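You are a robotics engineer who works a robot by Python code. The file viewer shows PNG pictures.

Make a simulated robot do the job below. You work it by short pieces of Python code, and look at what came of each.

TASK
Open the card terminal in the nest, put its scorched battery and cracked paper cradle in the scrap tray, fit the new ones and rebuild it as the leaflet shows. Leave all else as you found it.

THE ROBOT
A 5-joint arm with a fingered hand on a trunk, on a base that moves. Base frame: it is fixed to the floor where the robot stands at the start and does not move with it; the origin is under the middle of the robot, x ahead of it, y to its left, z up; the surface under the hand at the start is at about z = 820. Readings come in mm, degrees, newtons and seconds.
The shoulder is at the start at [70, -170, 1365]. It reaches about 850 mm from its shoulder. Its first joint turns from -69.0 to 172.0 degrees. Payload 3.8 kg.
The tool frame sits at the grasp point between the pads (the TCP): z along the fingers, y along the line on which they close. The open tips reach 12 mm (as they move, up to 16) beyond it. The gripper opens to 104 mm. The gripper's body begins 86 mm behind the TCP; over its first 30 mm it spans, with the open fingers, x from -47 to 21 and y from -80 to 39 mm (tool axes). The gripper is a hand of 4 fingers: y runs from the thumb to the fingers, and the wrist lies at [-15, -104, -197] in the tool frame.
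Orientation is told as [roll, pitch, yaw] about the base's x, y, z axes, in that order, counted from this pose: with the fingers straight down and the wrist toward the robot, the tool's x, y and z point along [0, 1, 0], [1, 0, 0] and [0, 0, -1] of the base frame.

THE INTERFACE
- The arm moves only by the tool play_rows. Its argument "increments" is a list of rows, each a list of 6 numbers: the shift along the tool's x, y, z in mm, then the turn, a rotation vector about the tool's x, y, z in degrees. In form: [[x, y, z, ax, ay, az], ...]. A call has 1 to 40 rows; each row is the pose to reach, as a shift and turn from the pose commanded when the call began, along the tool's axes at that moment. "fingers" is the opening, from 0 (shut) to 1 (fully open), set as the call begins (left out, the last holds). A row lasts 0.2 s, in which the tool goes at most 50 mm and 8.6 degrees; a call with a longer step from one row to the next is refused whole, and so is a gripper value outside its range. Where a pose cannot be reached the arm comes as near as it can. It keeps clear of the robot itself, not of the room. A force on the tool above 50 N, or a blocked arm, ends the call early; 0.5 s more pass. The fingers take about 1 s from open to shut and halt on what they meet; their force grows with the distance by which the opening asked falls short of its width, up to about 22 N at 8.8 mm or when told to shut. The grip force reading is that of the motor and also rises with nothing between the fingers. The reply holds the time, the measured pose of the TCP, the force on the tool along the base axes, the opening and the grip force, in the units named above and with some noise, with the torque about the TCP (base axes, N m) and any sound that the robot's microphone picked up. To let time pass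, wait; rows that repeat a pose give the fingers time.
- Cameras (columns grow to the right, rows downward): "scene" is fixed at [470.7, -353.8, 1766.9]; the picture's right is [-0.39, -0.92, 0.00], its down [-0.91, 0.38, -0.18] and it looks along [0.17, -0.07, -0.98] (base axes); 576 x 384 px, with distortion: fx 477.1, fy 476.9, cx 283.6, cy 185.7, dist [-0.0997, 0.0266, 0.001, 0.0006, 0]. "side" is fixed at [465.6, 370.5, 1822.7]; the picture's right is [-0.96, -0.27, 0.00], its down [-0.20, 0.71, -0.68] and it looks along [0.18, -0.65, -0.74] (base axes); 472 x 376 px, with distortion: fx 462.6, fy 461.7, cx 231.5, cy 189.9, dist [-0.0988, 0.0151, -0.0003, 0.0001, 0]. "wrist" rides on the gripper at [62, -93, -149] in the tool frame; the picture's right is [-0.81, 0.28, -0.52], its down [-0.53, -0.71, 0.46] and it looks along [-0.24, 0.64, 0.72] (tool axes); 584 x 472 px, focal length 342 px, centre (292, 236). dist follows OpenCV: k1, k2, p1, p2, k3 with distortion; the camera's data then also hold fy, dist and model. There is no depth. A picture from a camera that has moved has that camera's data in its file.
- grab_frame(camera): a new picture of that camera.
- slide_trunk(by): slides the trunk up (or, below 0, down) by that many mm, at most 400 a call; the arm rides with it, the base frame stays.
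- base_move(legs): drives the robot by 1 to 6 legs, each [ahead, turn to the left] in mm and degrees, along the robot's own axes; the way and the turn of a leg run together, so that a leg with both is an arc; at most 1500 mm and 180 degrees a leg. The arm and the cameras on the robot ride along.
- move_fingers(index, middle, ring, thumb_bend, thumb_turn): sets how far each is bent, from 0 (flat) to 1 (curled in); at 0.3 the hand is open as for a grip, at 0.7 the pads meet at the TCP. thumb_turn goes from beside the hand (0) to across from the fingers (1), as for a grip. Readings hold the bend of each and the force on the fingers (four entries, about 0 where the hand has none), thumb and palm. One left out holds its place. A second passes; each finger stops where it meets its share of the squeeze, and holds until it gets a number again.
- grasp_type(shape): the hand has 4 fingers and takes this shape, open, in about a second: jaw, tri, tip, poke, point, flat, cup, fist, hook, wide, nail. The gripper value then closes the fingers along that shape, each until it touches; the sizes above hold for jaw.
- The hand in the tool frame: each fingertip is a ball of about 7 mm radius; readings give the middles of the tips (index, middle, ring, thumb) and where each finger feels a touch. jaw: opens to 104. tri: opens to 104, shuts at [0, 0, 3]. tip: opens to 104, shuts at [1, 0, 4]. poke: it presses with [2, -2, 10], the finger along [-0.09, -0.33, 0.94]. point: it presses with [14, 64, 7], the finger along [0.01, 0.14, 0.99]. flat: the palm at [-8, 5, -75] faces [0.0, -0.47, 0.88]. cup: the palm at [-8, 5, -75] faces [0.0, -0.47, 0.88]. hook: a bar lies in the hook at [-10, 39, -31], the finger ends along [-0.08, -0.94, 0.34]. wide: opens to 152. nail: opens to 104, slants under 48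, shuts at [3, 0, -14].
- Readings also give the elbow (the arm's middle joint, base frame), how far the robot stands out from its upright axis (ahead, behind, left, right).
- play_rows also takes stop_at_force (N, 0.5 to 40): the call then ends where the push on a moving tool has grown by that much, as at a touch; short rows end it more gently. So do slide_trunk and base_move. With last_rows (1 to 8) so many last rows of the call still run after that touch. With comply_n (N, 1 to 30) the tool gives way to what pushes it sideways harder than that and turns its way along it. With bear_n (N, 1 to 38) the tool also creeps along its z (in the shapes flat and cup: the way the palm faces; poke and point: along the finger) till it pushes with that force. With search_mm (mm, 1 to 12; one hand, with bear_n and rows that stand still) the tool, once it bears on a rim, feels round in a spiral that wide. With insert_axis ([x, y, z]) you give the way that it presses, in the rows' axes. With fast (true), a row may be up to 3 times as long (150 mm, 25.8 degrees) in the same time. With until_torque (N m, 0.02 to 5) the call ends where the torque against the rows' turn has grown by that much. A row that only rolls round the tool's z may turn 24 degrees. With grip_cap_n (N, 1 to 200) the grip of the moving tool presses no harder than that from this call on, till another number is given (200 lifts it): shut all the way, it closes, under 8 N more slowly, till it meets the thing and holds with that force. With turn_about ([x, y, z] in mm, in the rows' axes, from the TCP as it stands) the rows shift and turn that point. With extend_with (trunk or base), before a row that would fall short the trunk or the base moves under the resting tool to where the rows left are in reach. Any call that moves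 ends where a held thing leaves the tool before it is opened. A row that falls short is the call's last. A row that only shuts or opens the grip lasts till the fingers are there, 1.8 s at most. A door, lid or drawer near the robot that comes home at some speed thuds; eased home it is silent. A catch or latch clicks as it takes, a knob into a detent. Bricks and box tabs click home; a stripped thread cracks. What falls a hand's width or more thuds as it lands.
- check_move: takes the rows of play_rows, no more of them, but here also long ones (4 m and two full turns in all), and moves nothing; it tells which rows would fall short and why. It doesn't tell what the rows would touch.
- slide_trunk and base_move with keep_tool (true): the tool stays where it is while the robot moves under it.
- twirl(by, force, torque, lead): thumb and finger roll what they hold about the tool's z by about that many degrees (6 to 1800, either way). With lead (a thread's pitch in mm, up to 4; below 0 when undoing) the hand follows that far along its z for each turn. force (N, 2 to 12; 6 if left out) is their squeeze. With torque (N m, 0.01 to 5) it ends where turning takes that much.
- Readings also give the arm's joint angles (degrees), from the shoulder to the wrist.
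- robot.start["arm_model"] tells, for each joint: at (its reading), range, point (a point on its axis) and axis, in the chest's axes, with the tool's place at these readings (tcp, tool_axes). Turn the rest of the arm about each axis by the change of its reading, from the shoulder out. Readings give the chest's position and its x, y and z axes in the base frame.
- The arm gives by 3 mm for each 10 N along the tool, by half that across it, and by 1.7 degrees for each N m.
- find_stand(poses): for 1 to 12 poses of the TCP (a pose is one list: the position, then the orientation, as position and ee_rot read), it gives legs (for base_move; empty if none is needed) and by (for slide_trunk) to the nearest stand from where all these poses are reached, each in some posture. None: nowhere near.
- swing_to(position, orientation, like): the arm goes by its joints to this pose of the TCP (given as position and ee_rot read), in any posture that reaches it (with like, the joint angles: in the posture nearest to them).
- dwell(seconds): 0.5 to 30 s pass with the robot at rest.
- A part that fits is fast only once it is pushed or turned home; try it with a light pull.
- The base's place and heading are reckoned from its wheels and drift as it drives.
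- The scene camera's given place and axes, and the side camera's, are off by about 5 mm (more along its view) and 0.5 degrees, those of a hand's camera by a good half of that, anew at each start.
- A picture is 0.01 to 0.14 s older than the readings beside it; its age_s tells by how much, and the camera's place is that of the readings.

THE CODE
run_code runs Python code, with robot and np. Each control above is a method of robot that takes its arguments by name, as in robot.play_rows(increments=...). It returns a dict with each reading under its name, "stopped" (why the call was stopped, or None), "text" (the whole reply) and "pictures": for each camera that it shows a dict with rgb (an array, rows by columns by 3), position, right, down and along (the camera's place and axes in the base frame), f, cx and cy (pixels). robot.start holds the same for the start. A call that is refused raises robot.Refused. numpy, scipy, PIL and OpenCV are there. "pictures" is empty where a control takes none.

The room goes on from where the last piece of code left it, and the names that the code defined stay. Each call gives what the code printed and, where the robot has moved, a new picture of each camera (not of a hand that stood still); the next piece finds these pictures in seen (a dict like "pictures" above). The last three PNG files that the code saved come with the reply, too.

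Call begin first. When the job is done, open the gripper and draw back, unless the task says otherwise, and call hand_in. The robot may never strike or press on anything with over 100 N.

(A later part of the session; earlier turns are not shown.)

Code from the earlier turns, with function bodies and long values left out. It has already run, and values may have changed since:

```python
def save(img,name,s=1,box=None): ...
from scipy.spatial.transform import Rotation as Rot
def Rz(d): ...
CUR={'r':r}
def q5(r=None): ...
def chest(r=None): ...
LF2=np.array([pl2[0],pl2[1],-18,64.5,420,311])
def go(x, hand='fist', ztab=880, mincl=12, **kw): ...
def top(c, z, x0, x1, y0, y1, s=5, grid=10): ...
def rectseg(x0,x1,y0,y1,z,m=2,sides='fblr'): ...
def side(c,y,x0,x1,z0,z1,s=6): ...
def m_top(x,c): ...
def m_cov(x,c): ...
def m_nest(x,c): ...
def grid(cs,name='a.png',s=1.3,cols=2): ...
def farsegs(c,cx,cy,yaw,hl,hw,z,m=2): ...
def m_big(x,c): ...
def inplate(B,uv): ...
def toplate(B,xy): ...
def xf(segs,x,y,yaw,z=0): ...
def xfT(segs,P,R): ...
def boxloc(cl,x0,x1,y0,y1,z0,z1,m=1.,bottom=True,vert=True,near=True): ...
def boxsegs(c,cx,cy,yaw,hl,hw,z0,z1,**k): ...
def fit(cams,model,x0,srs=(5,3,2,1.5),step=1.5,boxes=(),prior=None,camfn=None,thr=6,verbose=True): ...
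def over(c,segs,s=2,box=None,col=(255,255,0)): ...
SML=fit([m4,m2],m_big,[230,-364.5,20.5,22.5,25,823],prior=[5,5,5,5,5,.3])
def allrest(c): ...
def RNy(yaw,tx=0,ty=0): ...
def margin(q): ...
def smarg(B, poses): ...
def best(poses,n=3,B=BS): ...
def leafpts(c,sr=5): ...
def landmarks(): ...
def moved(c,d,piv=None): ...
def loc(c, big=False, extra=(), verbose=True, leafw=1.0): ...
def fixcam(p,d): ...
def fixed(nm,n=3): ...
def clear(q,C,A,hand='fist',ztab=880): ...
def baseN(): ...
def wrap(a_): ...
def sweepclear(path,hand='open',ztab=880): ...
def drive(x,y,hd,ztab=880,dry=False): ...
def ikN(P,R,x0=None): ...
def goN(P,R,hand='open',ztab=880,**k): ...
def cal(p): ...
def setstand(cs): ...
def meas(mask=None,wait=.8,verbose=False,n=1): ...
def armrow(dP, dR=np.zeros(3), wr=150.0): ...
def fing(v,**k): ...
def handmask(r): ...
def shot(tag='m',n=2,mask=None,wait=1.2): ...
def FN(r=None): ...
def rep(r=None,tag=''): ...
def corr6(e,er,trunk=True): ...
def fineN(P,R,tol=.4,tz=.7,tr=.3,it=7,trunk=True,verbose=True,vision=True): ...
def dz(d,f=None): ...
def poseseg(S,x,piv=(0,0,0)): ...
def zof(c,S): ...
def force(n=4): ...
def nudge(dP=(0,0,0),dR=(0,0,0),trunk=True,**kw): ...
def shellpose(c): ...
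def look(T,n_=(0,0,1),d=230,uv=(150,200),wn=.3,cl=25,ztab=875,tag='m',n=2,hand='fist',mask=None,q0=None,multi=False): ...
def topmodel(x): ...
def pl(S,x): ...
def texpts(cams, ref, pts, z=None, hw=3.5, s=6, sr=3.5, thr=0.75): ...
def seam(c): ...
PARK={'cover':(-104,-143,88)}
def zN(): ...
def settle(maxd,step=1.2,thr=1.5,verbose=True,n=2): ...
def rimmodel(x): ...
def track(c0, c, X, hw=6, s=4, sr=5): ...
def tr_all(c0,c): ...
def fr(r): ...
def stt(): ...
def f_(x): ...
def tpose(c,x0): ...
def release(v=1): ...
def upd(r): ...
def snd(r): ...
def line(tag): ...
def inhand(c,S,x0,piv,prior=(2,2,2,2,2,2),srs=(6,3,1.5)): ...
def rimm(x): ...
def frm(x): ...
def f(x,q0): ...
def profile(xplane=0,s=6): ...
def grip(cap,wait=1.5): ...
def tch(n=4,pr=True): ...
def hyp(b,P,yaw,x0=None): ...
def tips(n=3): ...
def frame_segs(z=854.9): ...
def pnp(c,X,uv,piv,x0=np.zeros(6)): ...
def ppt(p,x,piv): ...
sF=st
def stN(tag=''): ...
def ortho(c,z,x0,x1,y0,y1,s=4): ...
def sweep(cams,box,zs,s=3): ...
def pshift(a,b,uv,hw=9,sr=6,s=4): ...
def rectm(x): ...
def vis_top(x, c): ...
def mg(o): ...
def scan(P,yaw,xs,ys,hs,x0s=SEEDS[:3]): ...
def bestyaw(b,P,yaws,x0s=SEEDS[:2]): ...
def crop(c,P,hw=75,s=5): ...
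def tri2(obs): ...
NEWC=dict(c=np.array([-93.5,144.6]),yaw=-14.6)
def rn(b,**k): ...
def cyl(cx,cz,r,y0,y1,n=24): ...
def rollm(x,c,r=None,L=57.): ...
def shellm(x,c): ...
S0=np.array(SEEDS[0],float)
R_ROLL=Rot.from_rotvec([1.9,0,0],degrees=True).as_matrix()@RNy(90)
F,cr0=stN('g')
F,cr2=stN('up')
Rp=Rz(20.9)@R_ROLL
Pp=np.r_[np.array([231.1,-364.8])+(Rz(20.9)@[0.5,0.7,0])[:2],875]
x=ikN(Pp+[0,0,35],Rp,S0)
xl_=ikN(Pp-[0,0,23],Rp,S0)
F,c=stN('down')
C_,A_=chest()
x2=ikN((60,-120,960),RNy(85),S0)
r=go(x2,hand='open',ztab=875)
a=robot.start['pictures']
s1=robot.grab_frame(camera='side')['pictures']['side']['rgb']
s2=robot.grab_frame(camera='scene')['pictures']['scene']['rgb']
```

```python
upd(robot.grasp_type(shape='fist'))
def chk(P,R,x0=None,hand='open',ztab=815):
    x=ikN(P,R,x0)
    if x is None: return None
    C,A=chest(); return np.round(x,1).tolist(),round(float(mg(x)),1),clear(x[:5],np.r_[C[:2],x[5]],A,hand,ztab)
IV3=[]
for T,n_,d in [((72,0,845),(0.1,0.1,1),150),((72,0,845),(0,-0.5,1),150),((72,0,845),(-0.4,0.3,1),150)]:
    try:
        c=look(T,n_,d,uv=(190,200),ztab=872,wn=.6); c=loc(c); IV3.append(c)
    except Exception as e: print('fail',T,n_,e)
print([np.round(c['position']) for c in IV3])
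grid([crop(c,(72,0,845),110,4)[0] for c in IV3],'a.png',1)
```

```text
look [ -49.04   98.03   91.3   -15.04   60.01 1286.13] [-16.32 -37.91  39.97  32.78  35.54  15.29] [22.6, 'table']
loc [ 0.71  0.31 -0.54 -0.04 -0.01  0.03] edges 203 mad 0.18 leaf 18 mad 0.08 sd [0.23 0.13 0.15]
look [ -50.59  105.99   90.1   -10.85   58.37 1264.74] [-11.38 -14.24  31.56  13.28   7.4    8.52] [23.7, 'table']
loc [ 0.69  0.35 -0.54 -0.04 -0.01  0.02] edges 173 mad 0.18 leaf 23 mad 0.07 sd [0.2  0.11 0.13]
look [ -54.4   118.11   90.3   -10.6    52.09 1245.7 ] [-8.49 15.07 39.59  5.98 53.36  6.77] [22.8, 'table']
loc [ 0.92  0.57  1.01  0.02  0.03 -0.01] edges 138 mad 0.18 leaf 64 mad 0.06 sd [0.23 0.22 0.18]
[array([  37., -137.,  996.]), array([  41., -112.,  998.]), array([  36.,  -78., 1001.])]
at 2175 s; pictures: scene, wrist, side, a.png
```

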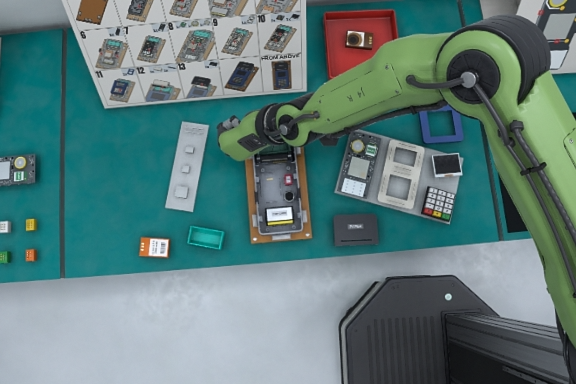

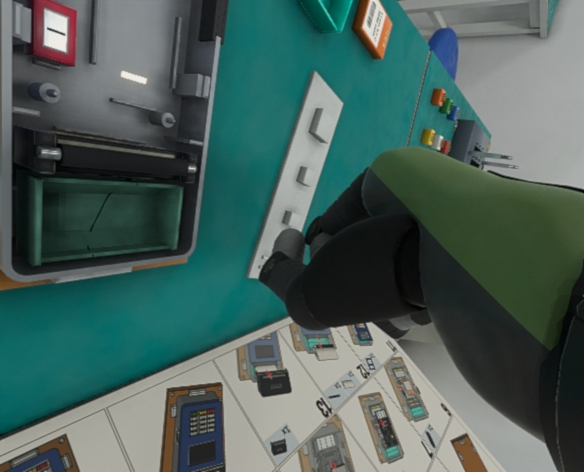

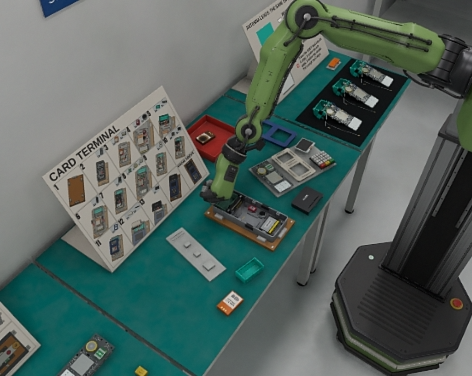

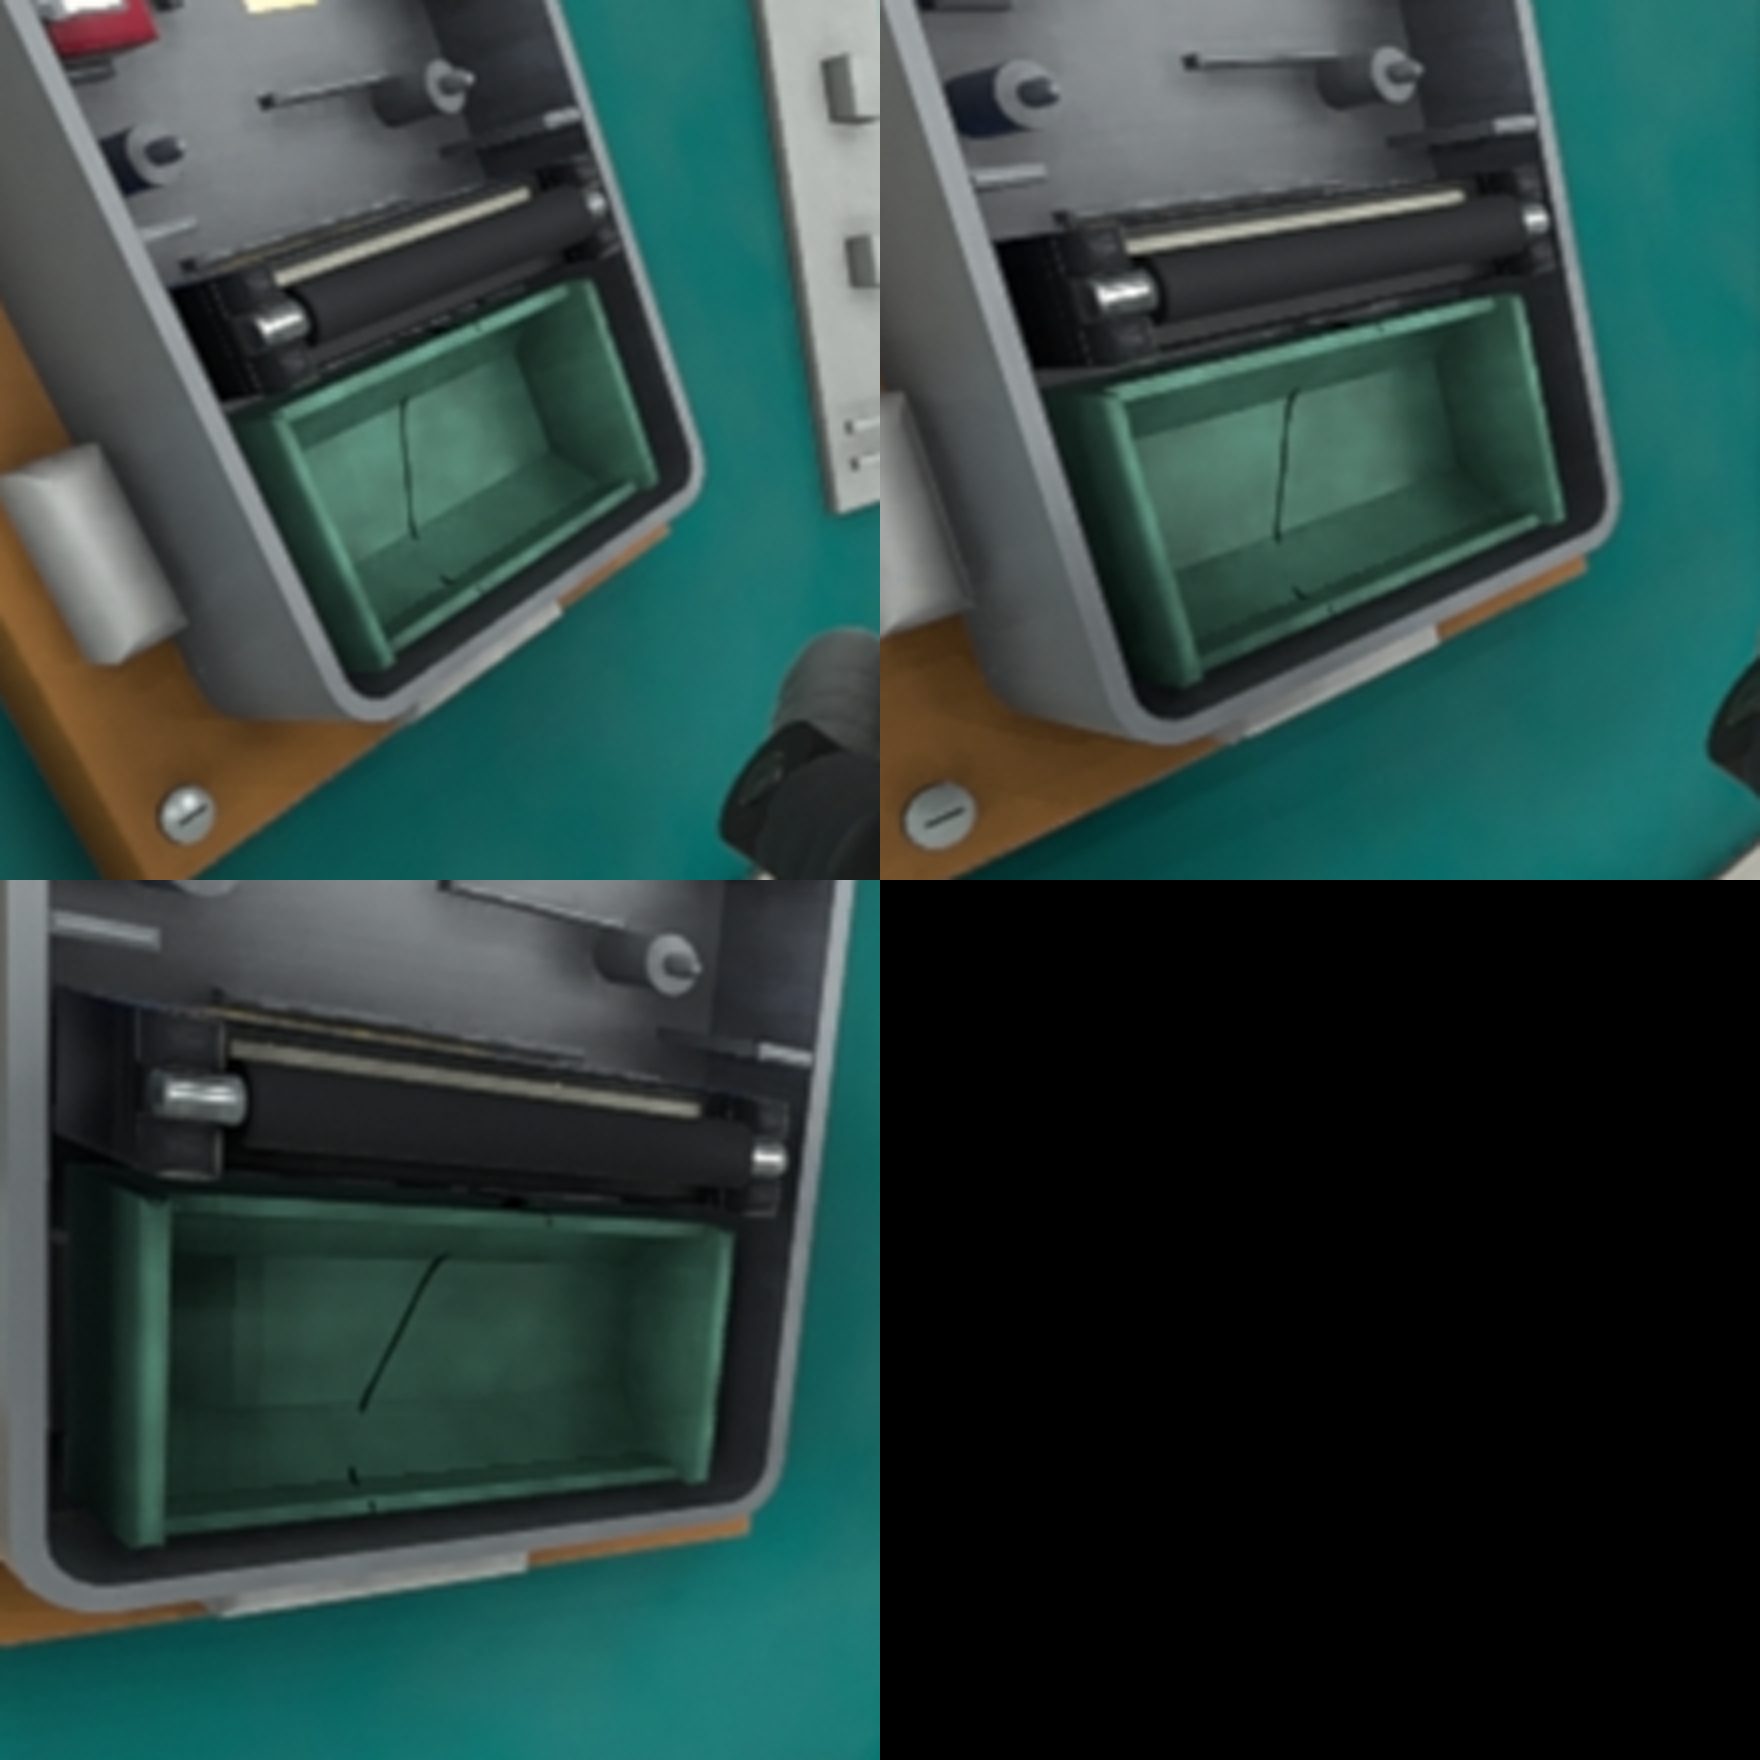

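```python
def Rx(a): return Rot.from_rotvec([a,0,0],degrees=True).as_matrix()
def Ry(a): return Rot.from_rotvec([0,a,0],degrees=True).as_matrix()
for tl in (0,4,8,12):
    print(tl,chk((75.5,0,853),Rx(tl)@RNy(90),S0), chk((240,-200,845),Rx(tl)@RNy(90),S0))
print(NEWC)
def cradm(x,c):
    S=[]
    for sg in (-1,1):
        for yy in (29.5,31.9): S.append(([-14,sg*yy,853.7],[14,sg*yy,853.7]))
        S.append(([sg*x[3],-27,850.7],[sg*x[3],27,850.7]))
    Rr=Rz(x[2]); return [(Rr@np.array(a)+[x[0],x[1],0],Rr@np.array(b)+[x[0],x[1],0]) for a,b in S]
save(np.hstack([top(IV3[2],853.7,35,105,-50,50,8,10),top(IV3[2],850.7,35,105,-50,50,8,10)]),'b.png')
```

```text
0 ([-52.6, 105.2, 85.8, 5.9, 103.1, 1234.5], 13.4, [25.0, 'table']) ([-53.2, 83.2, 47.2, 44.4, 81.0, 1256.0], 12.8, [17.0, 'table'])
4 ([-48.7, 100.2, 87.2, 4.5, 98.2, 1231.9], 17.3, [22.8, 'table']) ([-49.3, 80.0, 45.6, 46.1, 78.0, 1258.3], 16.7, [14.8, 'table'])
8 ([-44.9, 94.8, 88.1, 3.8, 92.9, 1231.6], 20.0, [18.7, 'table']) ([-45.5, 76.9, 43.4, 48.5, 75.0, 1260.4], 20.0, [10.7, 'table'])
12 ([-41.1, 89.0, 88.2, 3.8, 87.3, 1234.1], 20.0, [14.6, 'table']) ([-41.6, 74.0, 40.7, 51.4, 72.3, 1261.8], 20.0, [6.6, 'table'])
{'c': array([-93.5, 144.6]), 'yaw': -14.6}
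at 2175 s; pictures: b.png
```

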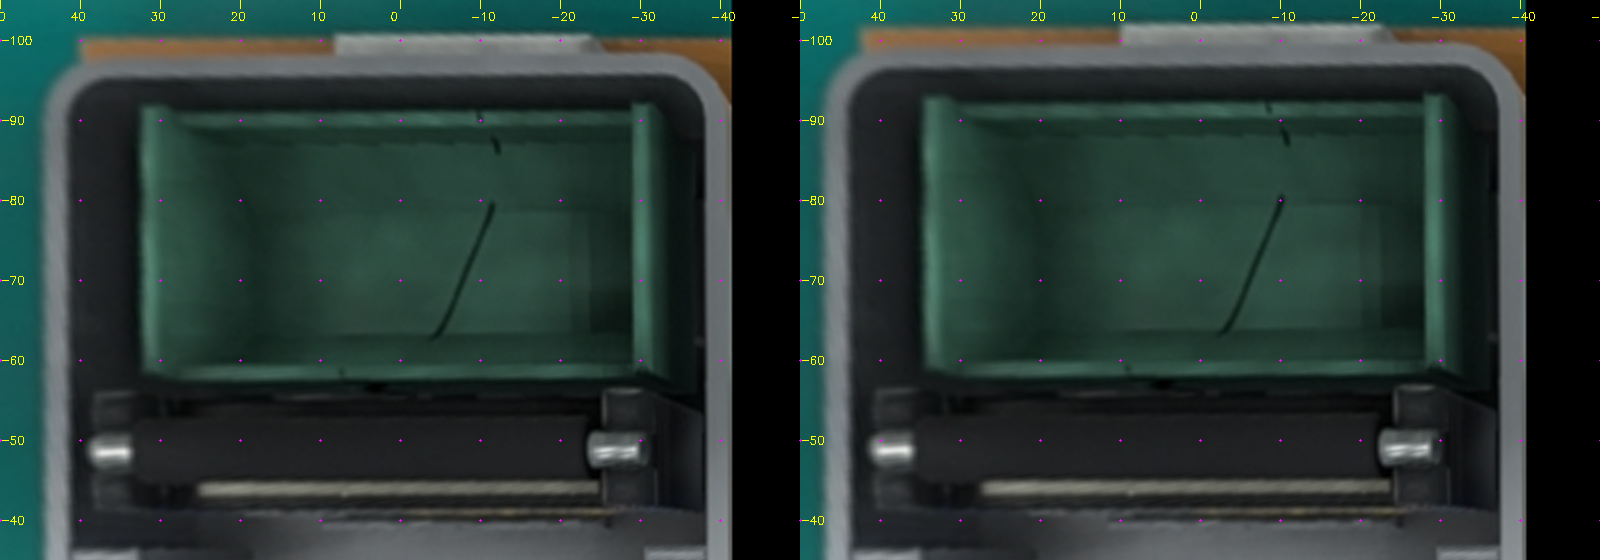

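```python
R_CR=Rx(8)@RNy(90)
x=ikN((75.5,0,910),R_CR,S0); go(x,hand='fist',ztab=865)
upd(robot.grasp_type(shape='tip')); fing(0.17,grip_cap_n=200); upd(robot.dwell(seconds=1)); T=tips()
dz(-36)
c=fineN([75.3,-0.5,873],R_CR,tol=.5,tz=1.5,tr=.5,it=4)
for t in T[[0,3]]: print(np.round(c['P']+c['R']@t,1))
for d in (8,5,4,3):
    dz(-d); F=sF('dn')
    if F[2]>1.2: break
F,cc0=stN('in')
```

```text
bend [0.64, 0.93, 0.95, 0.63, 1.0] idx [ 1.4 15.2  4.6] mid [ -8.7  -4.7 -46.8] ring [-24.8  -7.  -55.1] thb [  0.  -17.1   3.4]
fine 1 err [ 0.12 -0.15  0.05] [-0.05  0.   -0.05]
[ 74.   15.  870.6]
[ 75.4 -17.1 867.3]
dn z 864.8 F [0.2 0.3 0.3] M [0.01 0.02 0.  ] ff [0.0, 0.0, 0.0, 0.0, 0.0, 0.0] w 19.3 gf 0.1
dn z 859.8 F [ 0.1 -0.3  0.4] M [-0.   -0.03  0.  ] ff [0.0, 0.0, 0.0, 0.0, 0.0, 0.0] w 19.3 gf 0.0
dn z 856.7 F [ 0.2 -0.3 -0.1] M [0.02 0.02 0.02] ff [0.1, 0.0, 0.0, 0.0, 0.0, 0.0] w 19.3 gf 0.1
dn z 853.4 F [-0.4 -0.  -0.6] M [-0.   -0.03 -0.01] ff [0.0, 0.1, 0.0, 0.1, 0.0, 0.0] w 19.3 gf 0.0
in z 853.4 F [ 0.6 -0.1  0.2] M [-0.03  0.02 -0.01] ff [0.1, 0.0, 0.0, 0.1, 0.1, 0.0] w 19.3 gf 0.0
    P [ 75.   -0.  853.1] touch [] tips [[73.6, 15.6, 850.6], [75.0, -16.5, 847.4]]
at 2198 s; pictures: scene, wrist, side
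```

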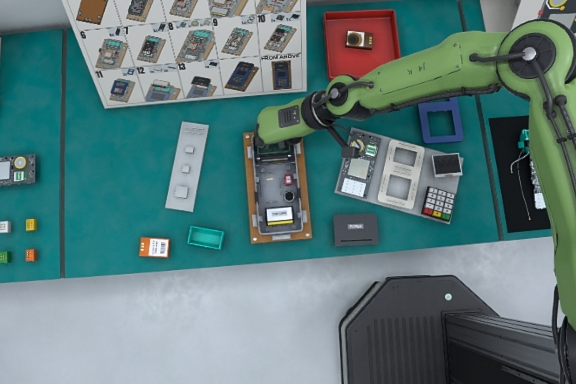

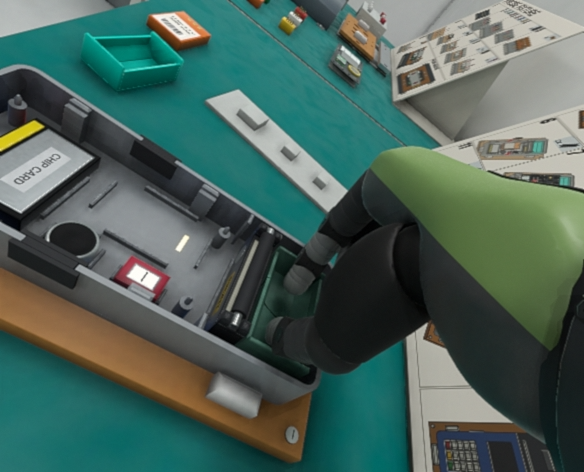

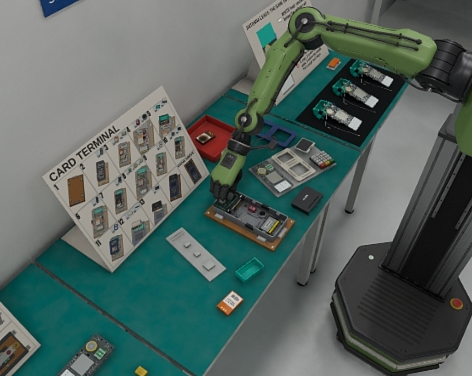

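```python
nudge((0.8,0,0),trunk=False)
for v in (0.205,0.24,0.275,0.31):
    fing(v); F,c=stN('v%.3f'%v)
    if max(CUR['r']['finger forces'])>2.5: break
vcur=v
```

```text
v0.205 z 854.5 F [-0.2  1.5  0.4] M [-0.03  0.01 -0.  ] ff [0.1, 0.1, 0.1, 0.0, 1.7, 0.1] w 22.3 gf 0.0
    P [ 76.2   0.1 853.6] touch [[75.7, -30.3, 853.3]] tips [[75.2, 17.8, 852.2], [76.5, -17.6, 849.6]]
  NOTE {'heard': 'pop'}
v0.240 z 853.8 F [0.  3.9 1.1] M [-0.04 -0.02  0.01] ff [1.4, 0.0, 0.0, 0.0, 5.1, 0.1] w 25.4 gf 0.1
    P [ 76.1   0.5 853.9] touch [[75.8, 28.2, 855.9], [75.5, -31.9, 854.1]] tips [[75.8, 18.8, 852.1], [75.8, -19.8, 847.3]]
at 2205 s; pictures: scene, wrist, side
```

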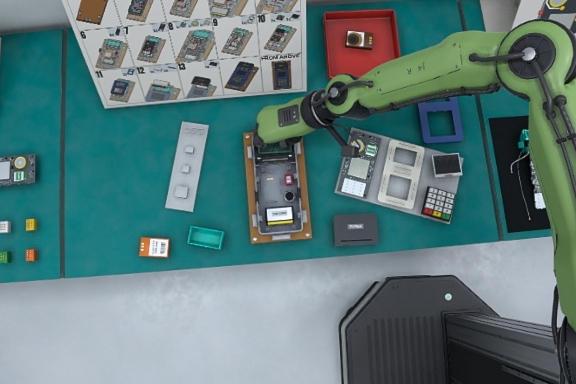

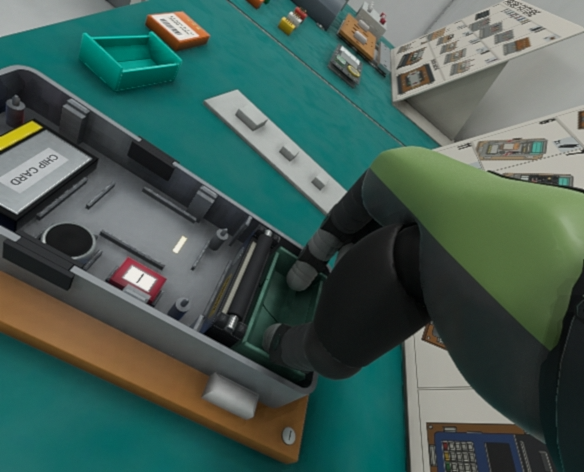

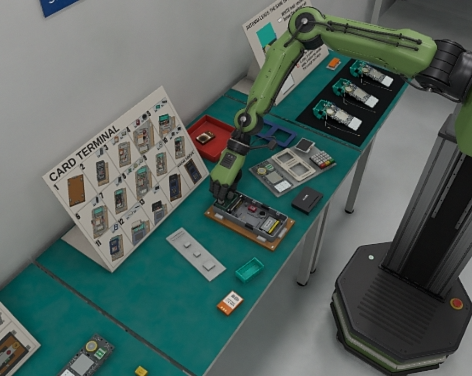

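```python
nudge((0,1.3,0),trunk=False); F,c=stN('ctr')
if abs(F[1])>1.5: nudge((0,np.sign(F[1])*0.8,0),trunk=False); F,c=stN('ctr')
fing(0.272); vcur=.272; F,cc1=stN('v')
for i in range(4):
    dz(1.5); F=sF('up')
    if F[2]<-1.2: break
F,cc2=stN('up')
grid([crop(cc1,(75,0,850),110,4)[0],crop(cc2,(75,0,850),110,4)[0]],'a.png',1)
```

```text
ctr z 853.7 F [0.  1.1 2. ] M [-0.06 -0.03  0.  ] ff [3.8, 0.0, 0.0, 0.1, 4.7, 0.1] w 23.7 gf 0.1
    P [ 76.5   0.7 853.6] touch [[77.0, 27.5, 854.6], [75.8, -31.3, 853.1]] tips [[77.0, 20.6, 851.7], [76.9, -20.1, 847.9]]
v z 853.7 F [ 0.6 -0.1  0.8] M [-0.03 -0.02  0.  ] ff [3.6, 0.0, 0.1, 0.0, 4.4, 0.0] w 25.5 gf 0.1
    P [ 76.3   1.1 854.2] touch [[75.3, 27.7, 853.0], [75.7, -29.7, 854.3]] tips [[76.9, 21.5, 853.6], [76.5, -19.0, 849.2]]
up z 855.4 F [ 0.  -0.5  3.2] M [-0.07 -0.    0.  ] ff [9.1, 0.0, 0.1, 0.0, 9.5, 0.0] w 24.6 gf 0.1
up z 855.8 F [-0.1 -0.7  1.6] M [-0.07 -0.02  0.  ] ff [0.1, 0.0, 0.1, 0.1, 0.0, 0.0] w 26.6 gf 0.0
up z 858.0 F [-0.  -0.1 -0.2] M [0.02 0.02 0.02] ff [0.0, 0.0, 0.0, 0.1, 0.2, 0.0] w 27.7 gf 0.1
up z 858.3 F [-0.5  1.   0.2] M [ 0.01 -0.02 -0.02] ff [0.0, 0.1, 0.0, 0.1, 0.1, 0.0] w 27.7 gf 0.0
up z 858.3 F [ 0.1  0.2 -0.4] M [ 0.   -0.02  0.02] ff [0.0, 0.0, 0.0, 0.1, 0.0, 0.1] w 27.7 gf 0.1
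    P [ 76.3   0.6 859.3] touch [] tips [[76.7, 22.0, 858.0], [76.4, -21.1, 853.3]]
at 2220 s; pictures: scene, wrist, side, a.png
```

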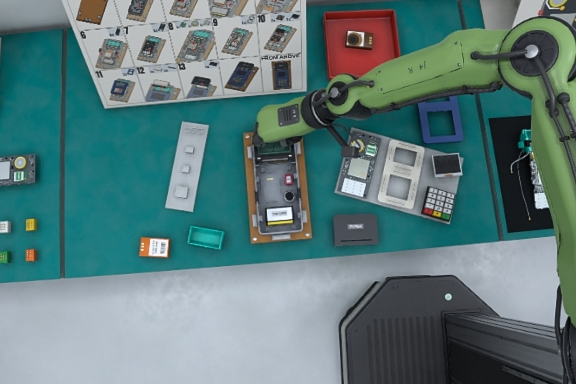

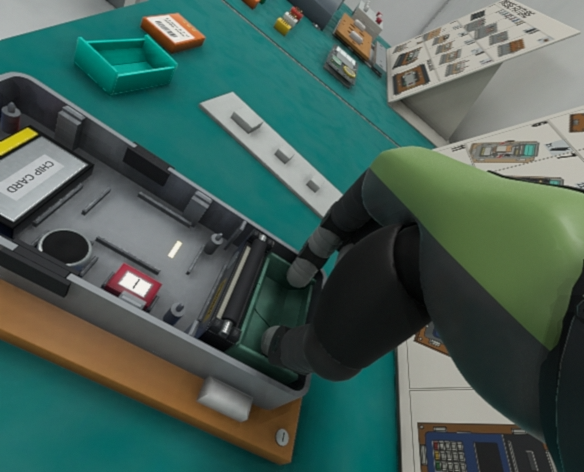

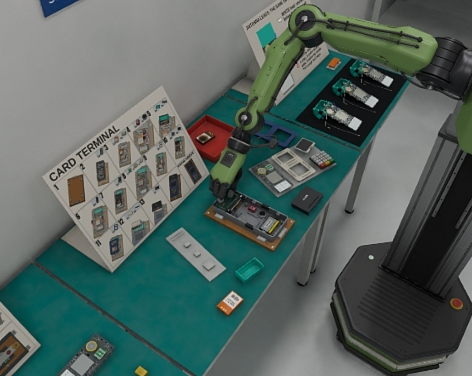

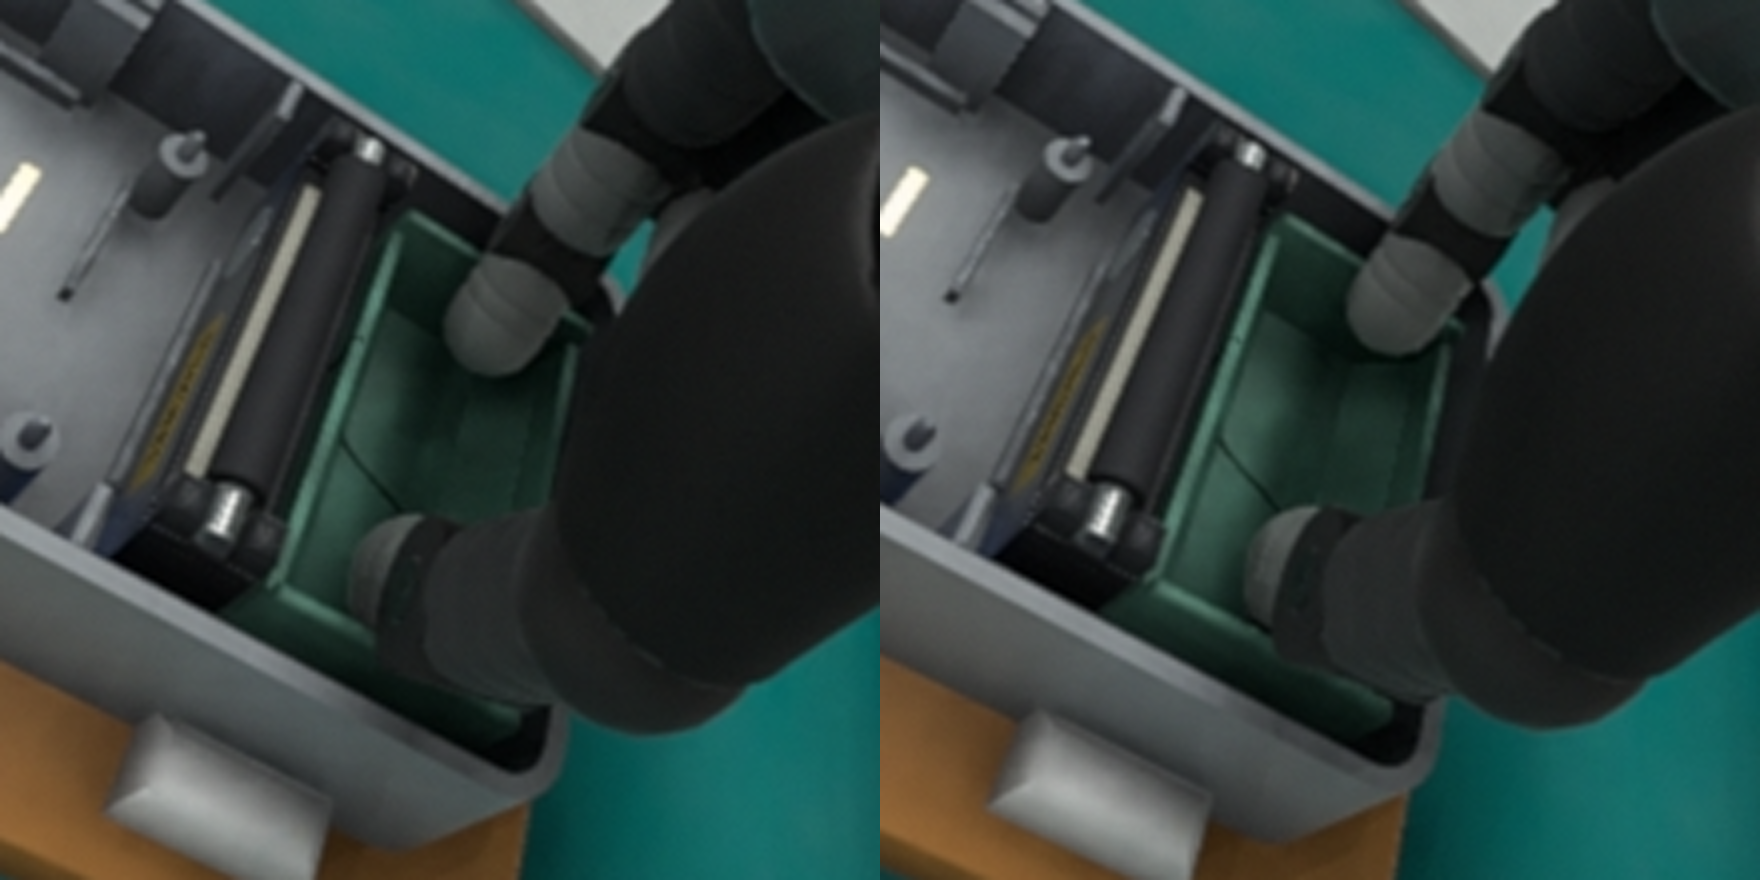

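```python
dz(60)
upd(robot.grasp_type(shape='jaw')); 
r=upd(robot.play_rows(increments=[[0,0,0,0,0,0]],grip_cap_n=8))
def mf(n=4,**k):
    for i in range(n):
        r=upd(robot.move_fingers(**{a:float(b) for a,b in k.items()}))
        names=['index','middle','ring','thumb_bend','thumb_turn']
        if all(abs(r['bend'][names.index(a)]-b)<0.02 for a,b in k.items()): break
    return r
mf(ring=1.0,index=0.32,middle=0.58,thumb_bend=0.25); T=tips()
mf(middle=0.64); T=tips()
mf(middle=0.70); T=tips()
mf(middle=0.58); T=tips()
for yw in (66,70,74): print(yw,chk((61,-34,851),RNy(yw),S0),chk((235,-234,845),RNy(yw),S0))
```

```text
bend [0.35, 0.57, 0.88, 0.34, 0.97] idx [ 5.6 51.2  5. ] mid [-11.2  25.2   3.9] ring [-23.3 -21.5 -31.5] thb [ -0.2 -61.8  -0.8]
bend [0.34, 0.64, 0.94, 0.34, 0.97] idx [ 5.6 49.   5.2] mid [-11.7  15.4   3.6] ring [-22.9 -21.  -48.3] thb [ -0.2 -61.8  -0.8]
bend [0.35, 0.7, 0.99, 0.34, 0.97] idx [ 5.2 49.7  5.2] mid [-10.8   7.2   3.4] ring [-24.8 -12.9 -60.2] thb [ -0.2 -61.8  -0.8]
bend [0.32, 0.57, 1.0, 0.34, 0.97] idx [ 6.1 54.5  3.4] mid [-11.5  24.4   3.4] ring [-25.3 -10.5 -62.6] thb [ -0.2 -61.8  -0.8]
66 ([-58.4, 105.0, 98.0, -21.2, 122.7, 1271.3], 7.6, [23.0, 'table']) ([-51.3, 74.2, 56.5, 20.3, 91.2, 1325.6], 14.7, [17.0, 'table'])
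70 ([-56.7, 103.1, 97.1, -17.7, 117.3, 1269.6], 9.3, [23.0, 'table']) ([-51.4, 74.8, 54.9, 24.4, 88.5, 1319.7], 14.6, [17.0, 'table'])
74 ([-55.4, 101.7, 96.0, -14.1, 112.5, 1268.3], 10.6, [23.0, 'table']) ([-51.7, 75.4, 53.3, 28.4, 86.0, 1312.9], 14.3, [17.0, 'table'])
at 2239 s; pictures: scene, wrist, side
```

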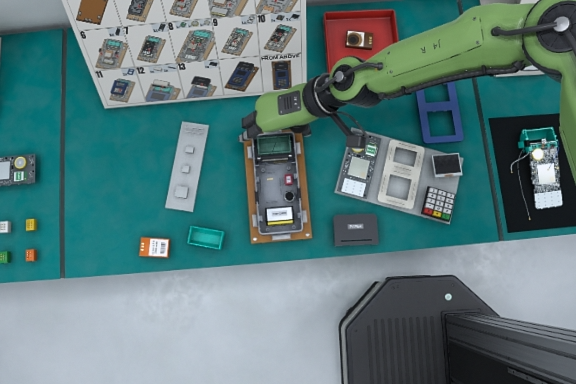

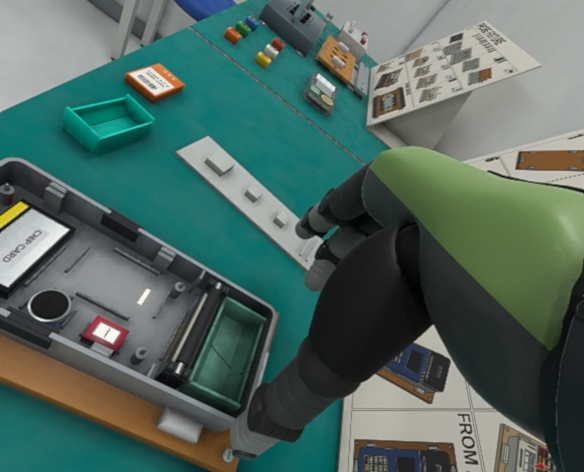

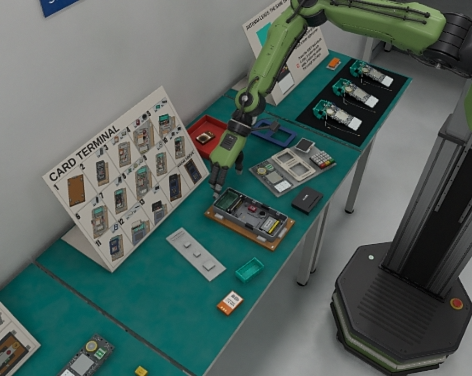

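```python
R_C2=RNy(69)
mf(index=0.32,n=1); T=tips()
Pi=np.array([74.5,18.0,848.5]); Pc=Pi-R_C2@T[0]; print(Pc,[np.round(Pc+R_C2@t,1) for t in T])
x=ikN(Pc+[0,0,45],R_C2,S0); go(x,hand='open',ztab=860)
dz(-22)
c=fineN(Pc+[0,0,22],R_C2,tol=.6,tz=1.5,tr=.5,it=4)
for d in (8,5,4,3,2):
    dz(-d); F=sF('dn')
    if F[2]>1.2 or max(CUR['r']['finger forces'])>1: break
def stA(tag=''):
    F=sF(tag); T,Tp,FF=tch(1,pr=False); c=meas()
    print('    P',np.round(c['P'],1),'touch',[None if np.isnan(t[0]) else np.round(c['P']+c['R']@t,1).tolist() for t in T],'tips',[np.round(c['P']+c['R']@t,1).tolist() for t in Tp],'bend',CUR['r']['bend'])
    return F,c
F,cc0=stA('in')
```

```text
bend [0.32, 0.57, 1.0, 0.34, 0.97] idx [ 6.1 54.5  3.4] mid [-11.5  24.4   3.4] ring [-25.3 -10.5 -62.6] thb [ -0.2 -61.8  -0.8]
[ 60.66 -35.07 851.9 ] [array([ 74.5,  18. , 848.5]), array([ 80.1, -16.4, 848.5]), array([ 80.5, -53.9, 914.5]), array([ 38.7, -92.8, 852.7])]
fine 0 err [0.12 0.5  1.46] [-0.04  0.1   0.19]
dn z 866.7 F [0.3 0.  0.1] M [ 0.01 -0.02 -0.  ] ff [0.1, 0.1, 0.0, 0.1, 0.0, 0.0] w 104.0 gf 0.1
dn z 861.9 F [ 0.5 -0.4  0.1] M [ 0.01  0.01 -0.02] ff [0.0, 0.1, 0.0, 0.0, 0.1, 0.1] w 104.0 gf 0.1
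dn z 859.2 F [-0.2 -0.   0.3] M [0.03 0.01 0.02] ff [0.0, 0.0, 0.0, 0.0, 0.1, 0.0] w 104.0 gf 0.1
dn z 855.0 F [-0.5 -0.1  0.3] M [-0.01 -0.   -0.02] ff [0.0, 0.1, 0.0, 0.0, 0.0, 0.0] w 104.0 gf 0.0
dn z 853.0 F [-0.6 -0.2 -0.2] M [ 0.03 -0.    0.  ] ff [0.0, 0.0, 0.0, 0.1, 0.0, 0.1] w 104.0 gf 0.1
in z 853.0 F [ 0.5 -0.1 -0. ] M [ 0.03 -0.03 -0.  ] ff [0.1, 0.0, 0.0, 0.0, 0.1, 0.0] w 104.0 gf 0.0
    P [ 60.8 -34.9 853.6] touch [None, None, None, None] tips [[74.4, 18.2, 850.1], [80.2, -16.2, 850.1], [80.8, -53.7, 916.2], [39.0, -92.7, 854.4]] bend [0.32, 0.57, 1.0, 0.34, 0.97]
at 2256 s; pictures: scene, wrist, side
```

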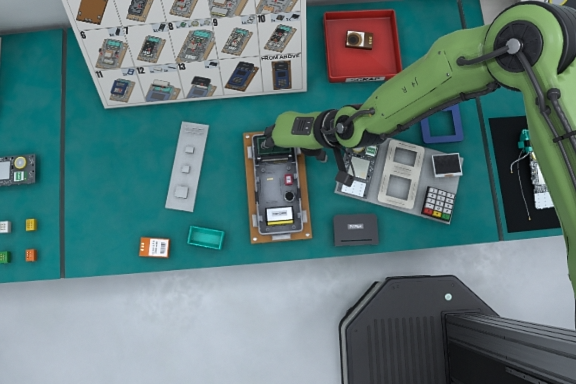

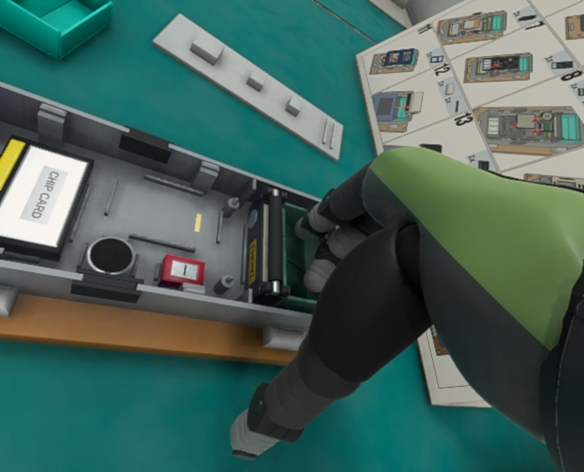

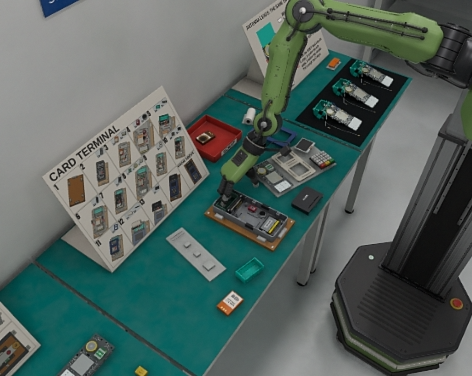

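```python
dz(-1.5); F=sF('dn')
for i in range(5):
    nudge((0.2,1.0,0),trunk=False); F=sF('y')
    if CUR['r']['finger forces'][0]>0.3: break
F,c=stA('touch')
for b in (0.62,0.66,0.70):
    mf(middle=b,n=1); F,c=stA('mid%.2f'%b)
    if CUR['r']['finger forces'][1]>2.0: break
```

```text
dn z 850.0 F [ 0.   0.4 -0.1] M [-0.02 -0.01  0.  ] ff [0.0, 0.0, 0.1, 0.1, 0.0, 0.1] w 104.0 gf 0.0
y z 851.8 F [0.7 0.2 0.2] M [-0.01 -0.    0.  ] ff [0.0, 0.0, 0.0, 0.0, 0.1, 0.1] w 104.0 gf 0.1
y z 851.3 F [-0.3 -0.2  0. ] M [ 0.02 -0.01 -0.04] ff [0.0, 0.0, 0.1, 0.0, 0.0, 0.0] w 104.0 gf 0.0
y z 851.2 F [ 0.7 -0.2  1.1] M [-0.03  0.03  0.01] ff [0.0, 0.0, 0.1, 0.0, 0.1, 0.1] w 104.0 gf 0.1
y z 851.8 F [-0.7  0.5  0.5] M [ 0.    0.   -0.01] ff [0.0, 0.1, 0.0, 0.0, 0.0, 0.0] w 101.7 gf 0.1
y z 852.3 F [-0.5 -1.   0.4] M [-0.   -0.   -0.02] ff [0.0, 0.0, 0.0, 0.0, 0.0, 0.0] w 102.3 gf 0.0
touch z 852.3 F [ 0.5  0.2 -0.2] M [ 0.   -0.01  0.02] ff [0.0, 0.0, 0.0, 0.1, 0.0, 0.0] w 102.6 gf 0.0
    P [ 61.1 -29.8 852.6] touch [None, None, None, None] tips [[74.1, 22.7, 846.9], [80.7, -11.4, 848.8], [81.0, -47.6, 915.5], [38.7, -87.4, 854.6]] bend [0.33, 0.57, 1.0, 0.34, 0.97]
mid0.62 z 852.3 F [-0.5 -0.  -0.2] M [-0.   -0.01 -0.01] ff [0.1, 0.0, 0.0, 0.0, 0.1, 0.1] w 102.6 gf 0.0
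    P [ 61.1 -29.8 852.6] touch [None, None, None, None] tips [[74.1, 22.8, 846.9], [78.2, -16.9, 848.9], [81.0, -47.5, 915.5], [38.7, -87.4, 854.6]] bend [0.33, 0.62, 1.0, 0.34, 0.97]
mid0.66 z 852.3 F [ 0.6 -0.5  0.4] M [-0.01  0.    0.02] ff [0.1, 0.1, 0.0, 0.1, 0.0, 0.0] w 102.6 gf 0.7
    P [ 61.1 -29.8 852.6] touch [None, None, None, None] tips [[74.1, 22.8, 846.9], [76.4, -22.4, 848.6], [81.0, -47.5, 915.5], [38.7, -87.4, 854.6]] bend [0.33, 0.66, 1.0, 0.34, 0.97]
mid0.70 z 852.5 F [0.6 2.8 0. ] M [0.03 0.   0.04] ff [0.4, 1.9, 0.1, 0.0, 0.0, 0.1] w 97.4 gf 1.1
    P [ 61.2 -29.2 852.7] touch [[72.0, 17.2, 838.9], [74.1, -32.0, 847.4], None, None] tips [[73.5, 17.4, 845.8], [74.0, -27.2, 848.3], [81.1, -47.0, 915.6], [38.9, -86.8, 854.7]] bend [0.37, 0.7, 1.0, 0.34, 0.97]
at 2277 s; pictures: scene, wrist, side
```

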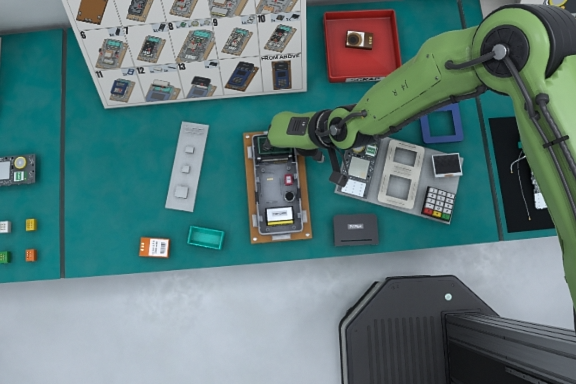

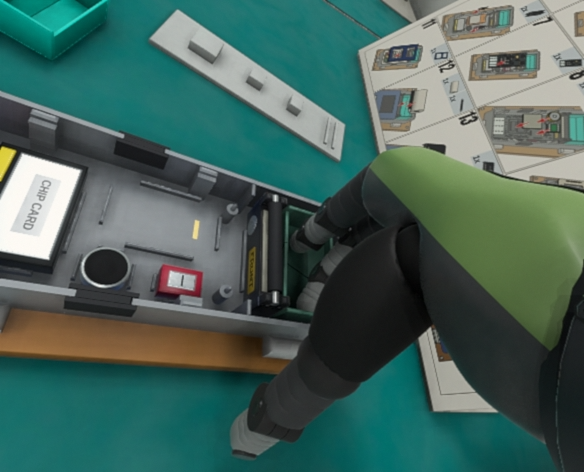

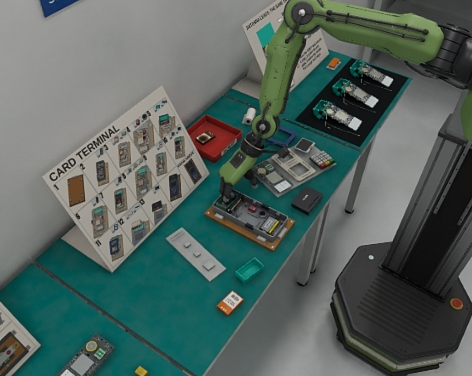

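```python
for b in (0.30,0.27,0.24):
    mf(index=b,n=1); F,c=stA('idx%.2f'%b)
    if CUR['r']['finger forces'][0]>1.8: break
```

```text
idx0.30 z 851.8 F [0.2 2.  0.5] M [ 0.02 -0.02  0.02] ff [0.6, 2.4, 0.0, 0.1, 0.0, 0.0] w 90.4 gf 1.6
    P [ 61.4 -29.1 852.7] touch [[68.8, 14.1, 837.7], [74.1, -30.6, 847.7], None, None] tips [[70.1, 8.9, 845.0], [74.6, -25.2, 847.8], [81.3, -46.9, 915.6], [39.1, -86.7, 854.7]] bend [0.46, 0.7, 1.0, 0.34, 0.97]
idx0.27 z 851.7 F [0.9 1.9 0.2] M [0.02 0.   0.02] ff [0.6, 2.4, 0.1, 0.0, 0.0, 0.1] w 97.2 gf 1.7
    P [ 61.4 -29.6 852.6] touch [[72.4, 16.4, 839.1], [73.1, -31.7, 846.8], None, None] tips [[72.2, 17.2, 845.8], [74.2, -26.5, 847.7], [81.4, -47.3, 915.5], [38.6, -88.7, 853.6]] bend [0.34, 0.69, 1.0, 0.34, 0.97]
at 2285 s; pictures: scene, wrist, side
```

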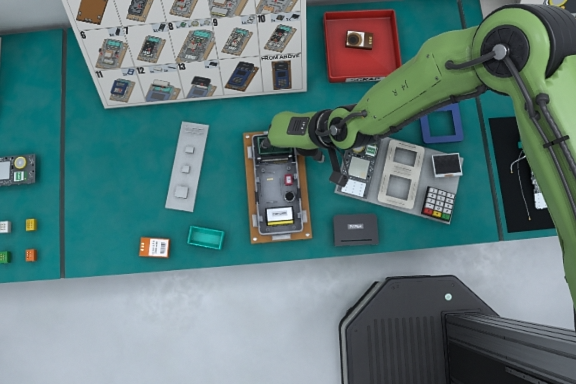

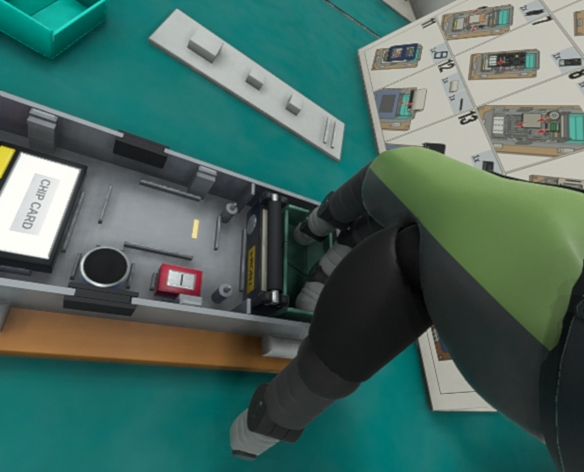

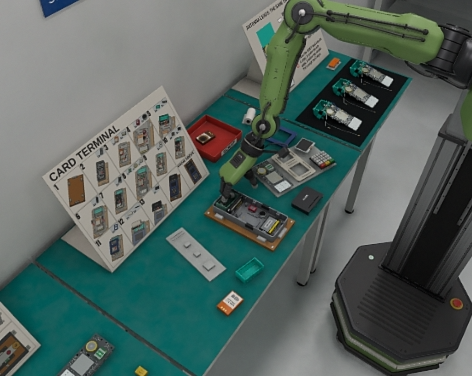

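```python
for i in range(4):
    r=upd(robot.dwell(seconds=.6)); print(r['bend'],r['finger forces'],r['fingertips'][:2],r.get('touch'))
F,c=stA('now')
save(crop(c,(75,0,850),90,5)[0],'a.png')
```

```text
[0.35, 0.69, 1.0, 0.34, 0.97] [1.9, 3.2, 0.1, 0.1, 0.1, 0.0] [[6.2, 51.0, 5.0], [-10.7, 8.2, 5.1]] [[11.2, 56.4, 3.6], [-14.1, 3.0, 4.5], None, None]
[0.35, 0.7, 1.0, 0.34, 0.97] [0.4, 2.1, 0.0, 0.0, 0.0, 0.0] [[4.0, 49.7, 5.3], [-10.7, 8.2, 5.1]] [[4.1, 50.8, 12.0], [-13.3, 2.2, 4.9], None, None]
[0.35, 0.7, 1.0, 0.34, 0.97] [3.2, 3.7, 0.1, 0.0, 0.1, 0.0] [[6.4, 51.2, 4.3], [-10.7, 8.2, 5.1]] [[11.6, 57.1, 2.0], [-13.1, 2.9, 3.6], None, None]
[0.37, 0.7, 1.0, 0.34, 0.97] [0.4, 2.0, 0.0, 0.0, 0.0, 0.0] [[3.6, 49.8, 5.2], [-10.7, 8.2, 5.1]] [[6.5, 54.1, 10.7], [-12.6, 3.3, 5.0], None, None]
now z 850.9 F [0.1 2.2 1. ] M [ 0.03 -0.01  0.04] ff [0.5, 2.3, 0.1, 0.1, 0.0, 0.0] w 93.5 gf 1.1
    P [ 61.2 -29.3 852.6] touch [[70.0, 16.5, 838.7], [74.2, -31.1, 847.5], None, None] tips [[71.3, 12.0, 845.4], [74.1, -25.7, 847.4], [81.2, -47.1, 915.5], [38.1, -88.0, 853.7]] bend [0.34, 0.69, 1.0, 0.34, 0.97]
at 2289 s; pictures: scene, wrist, side, a.png
```

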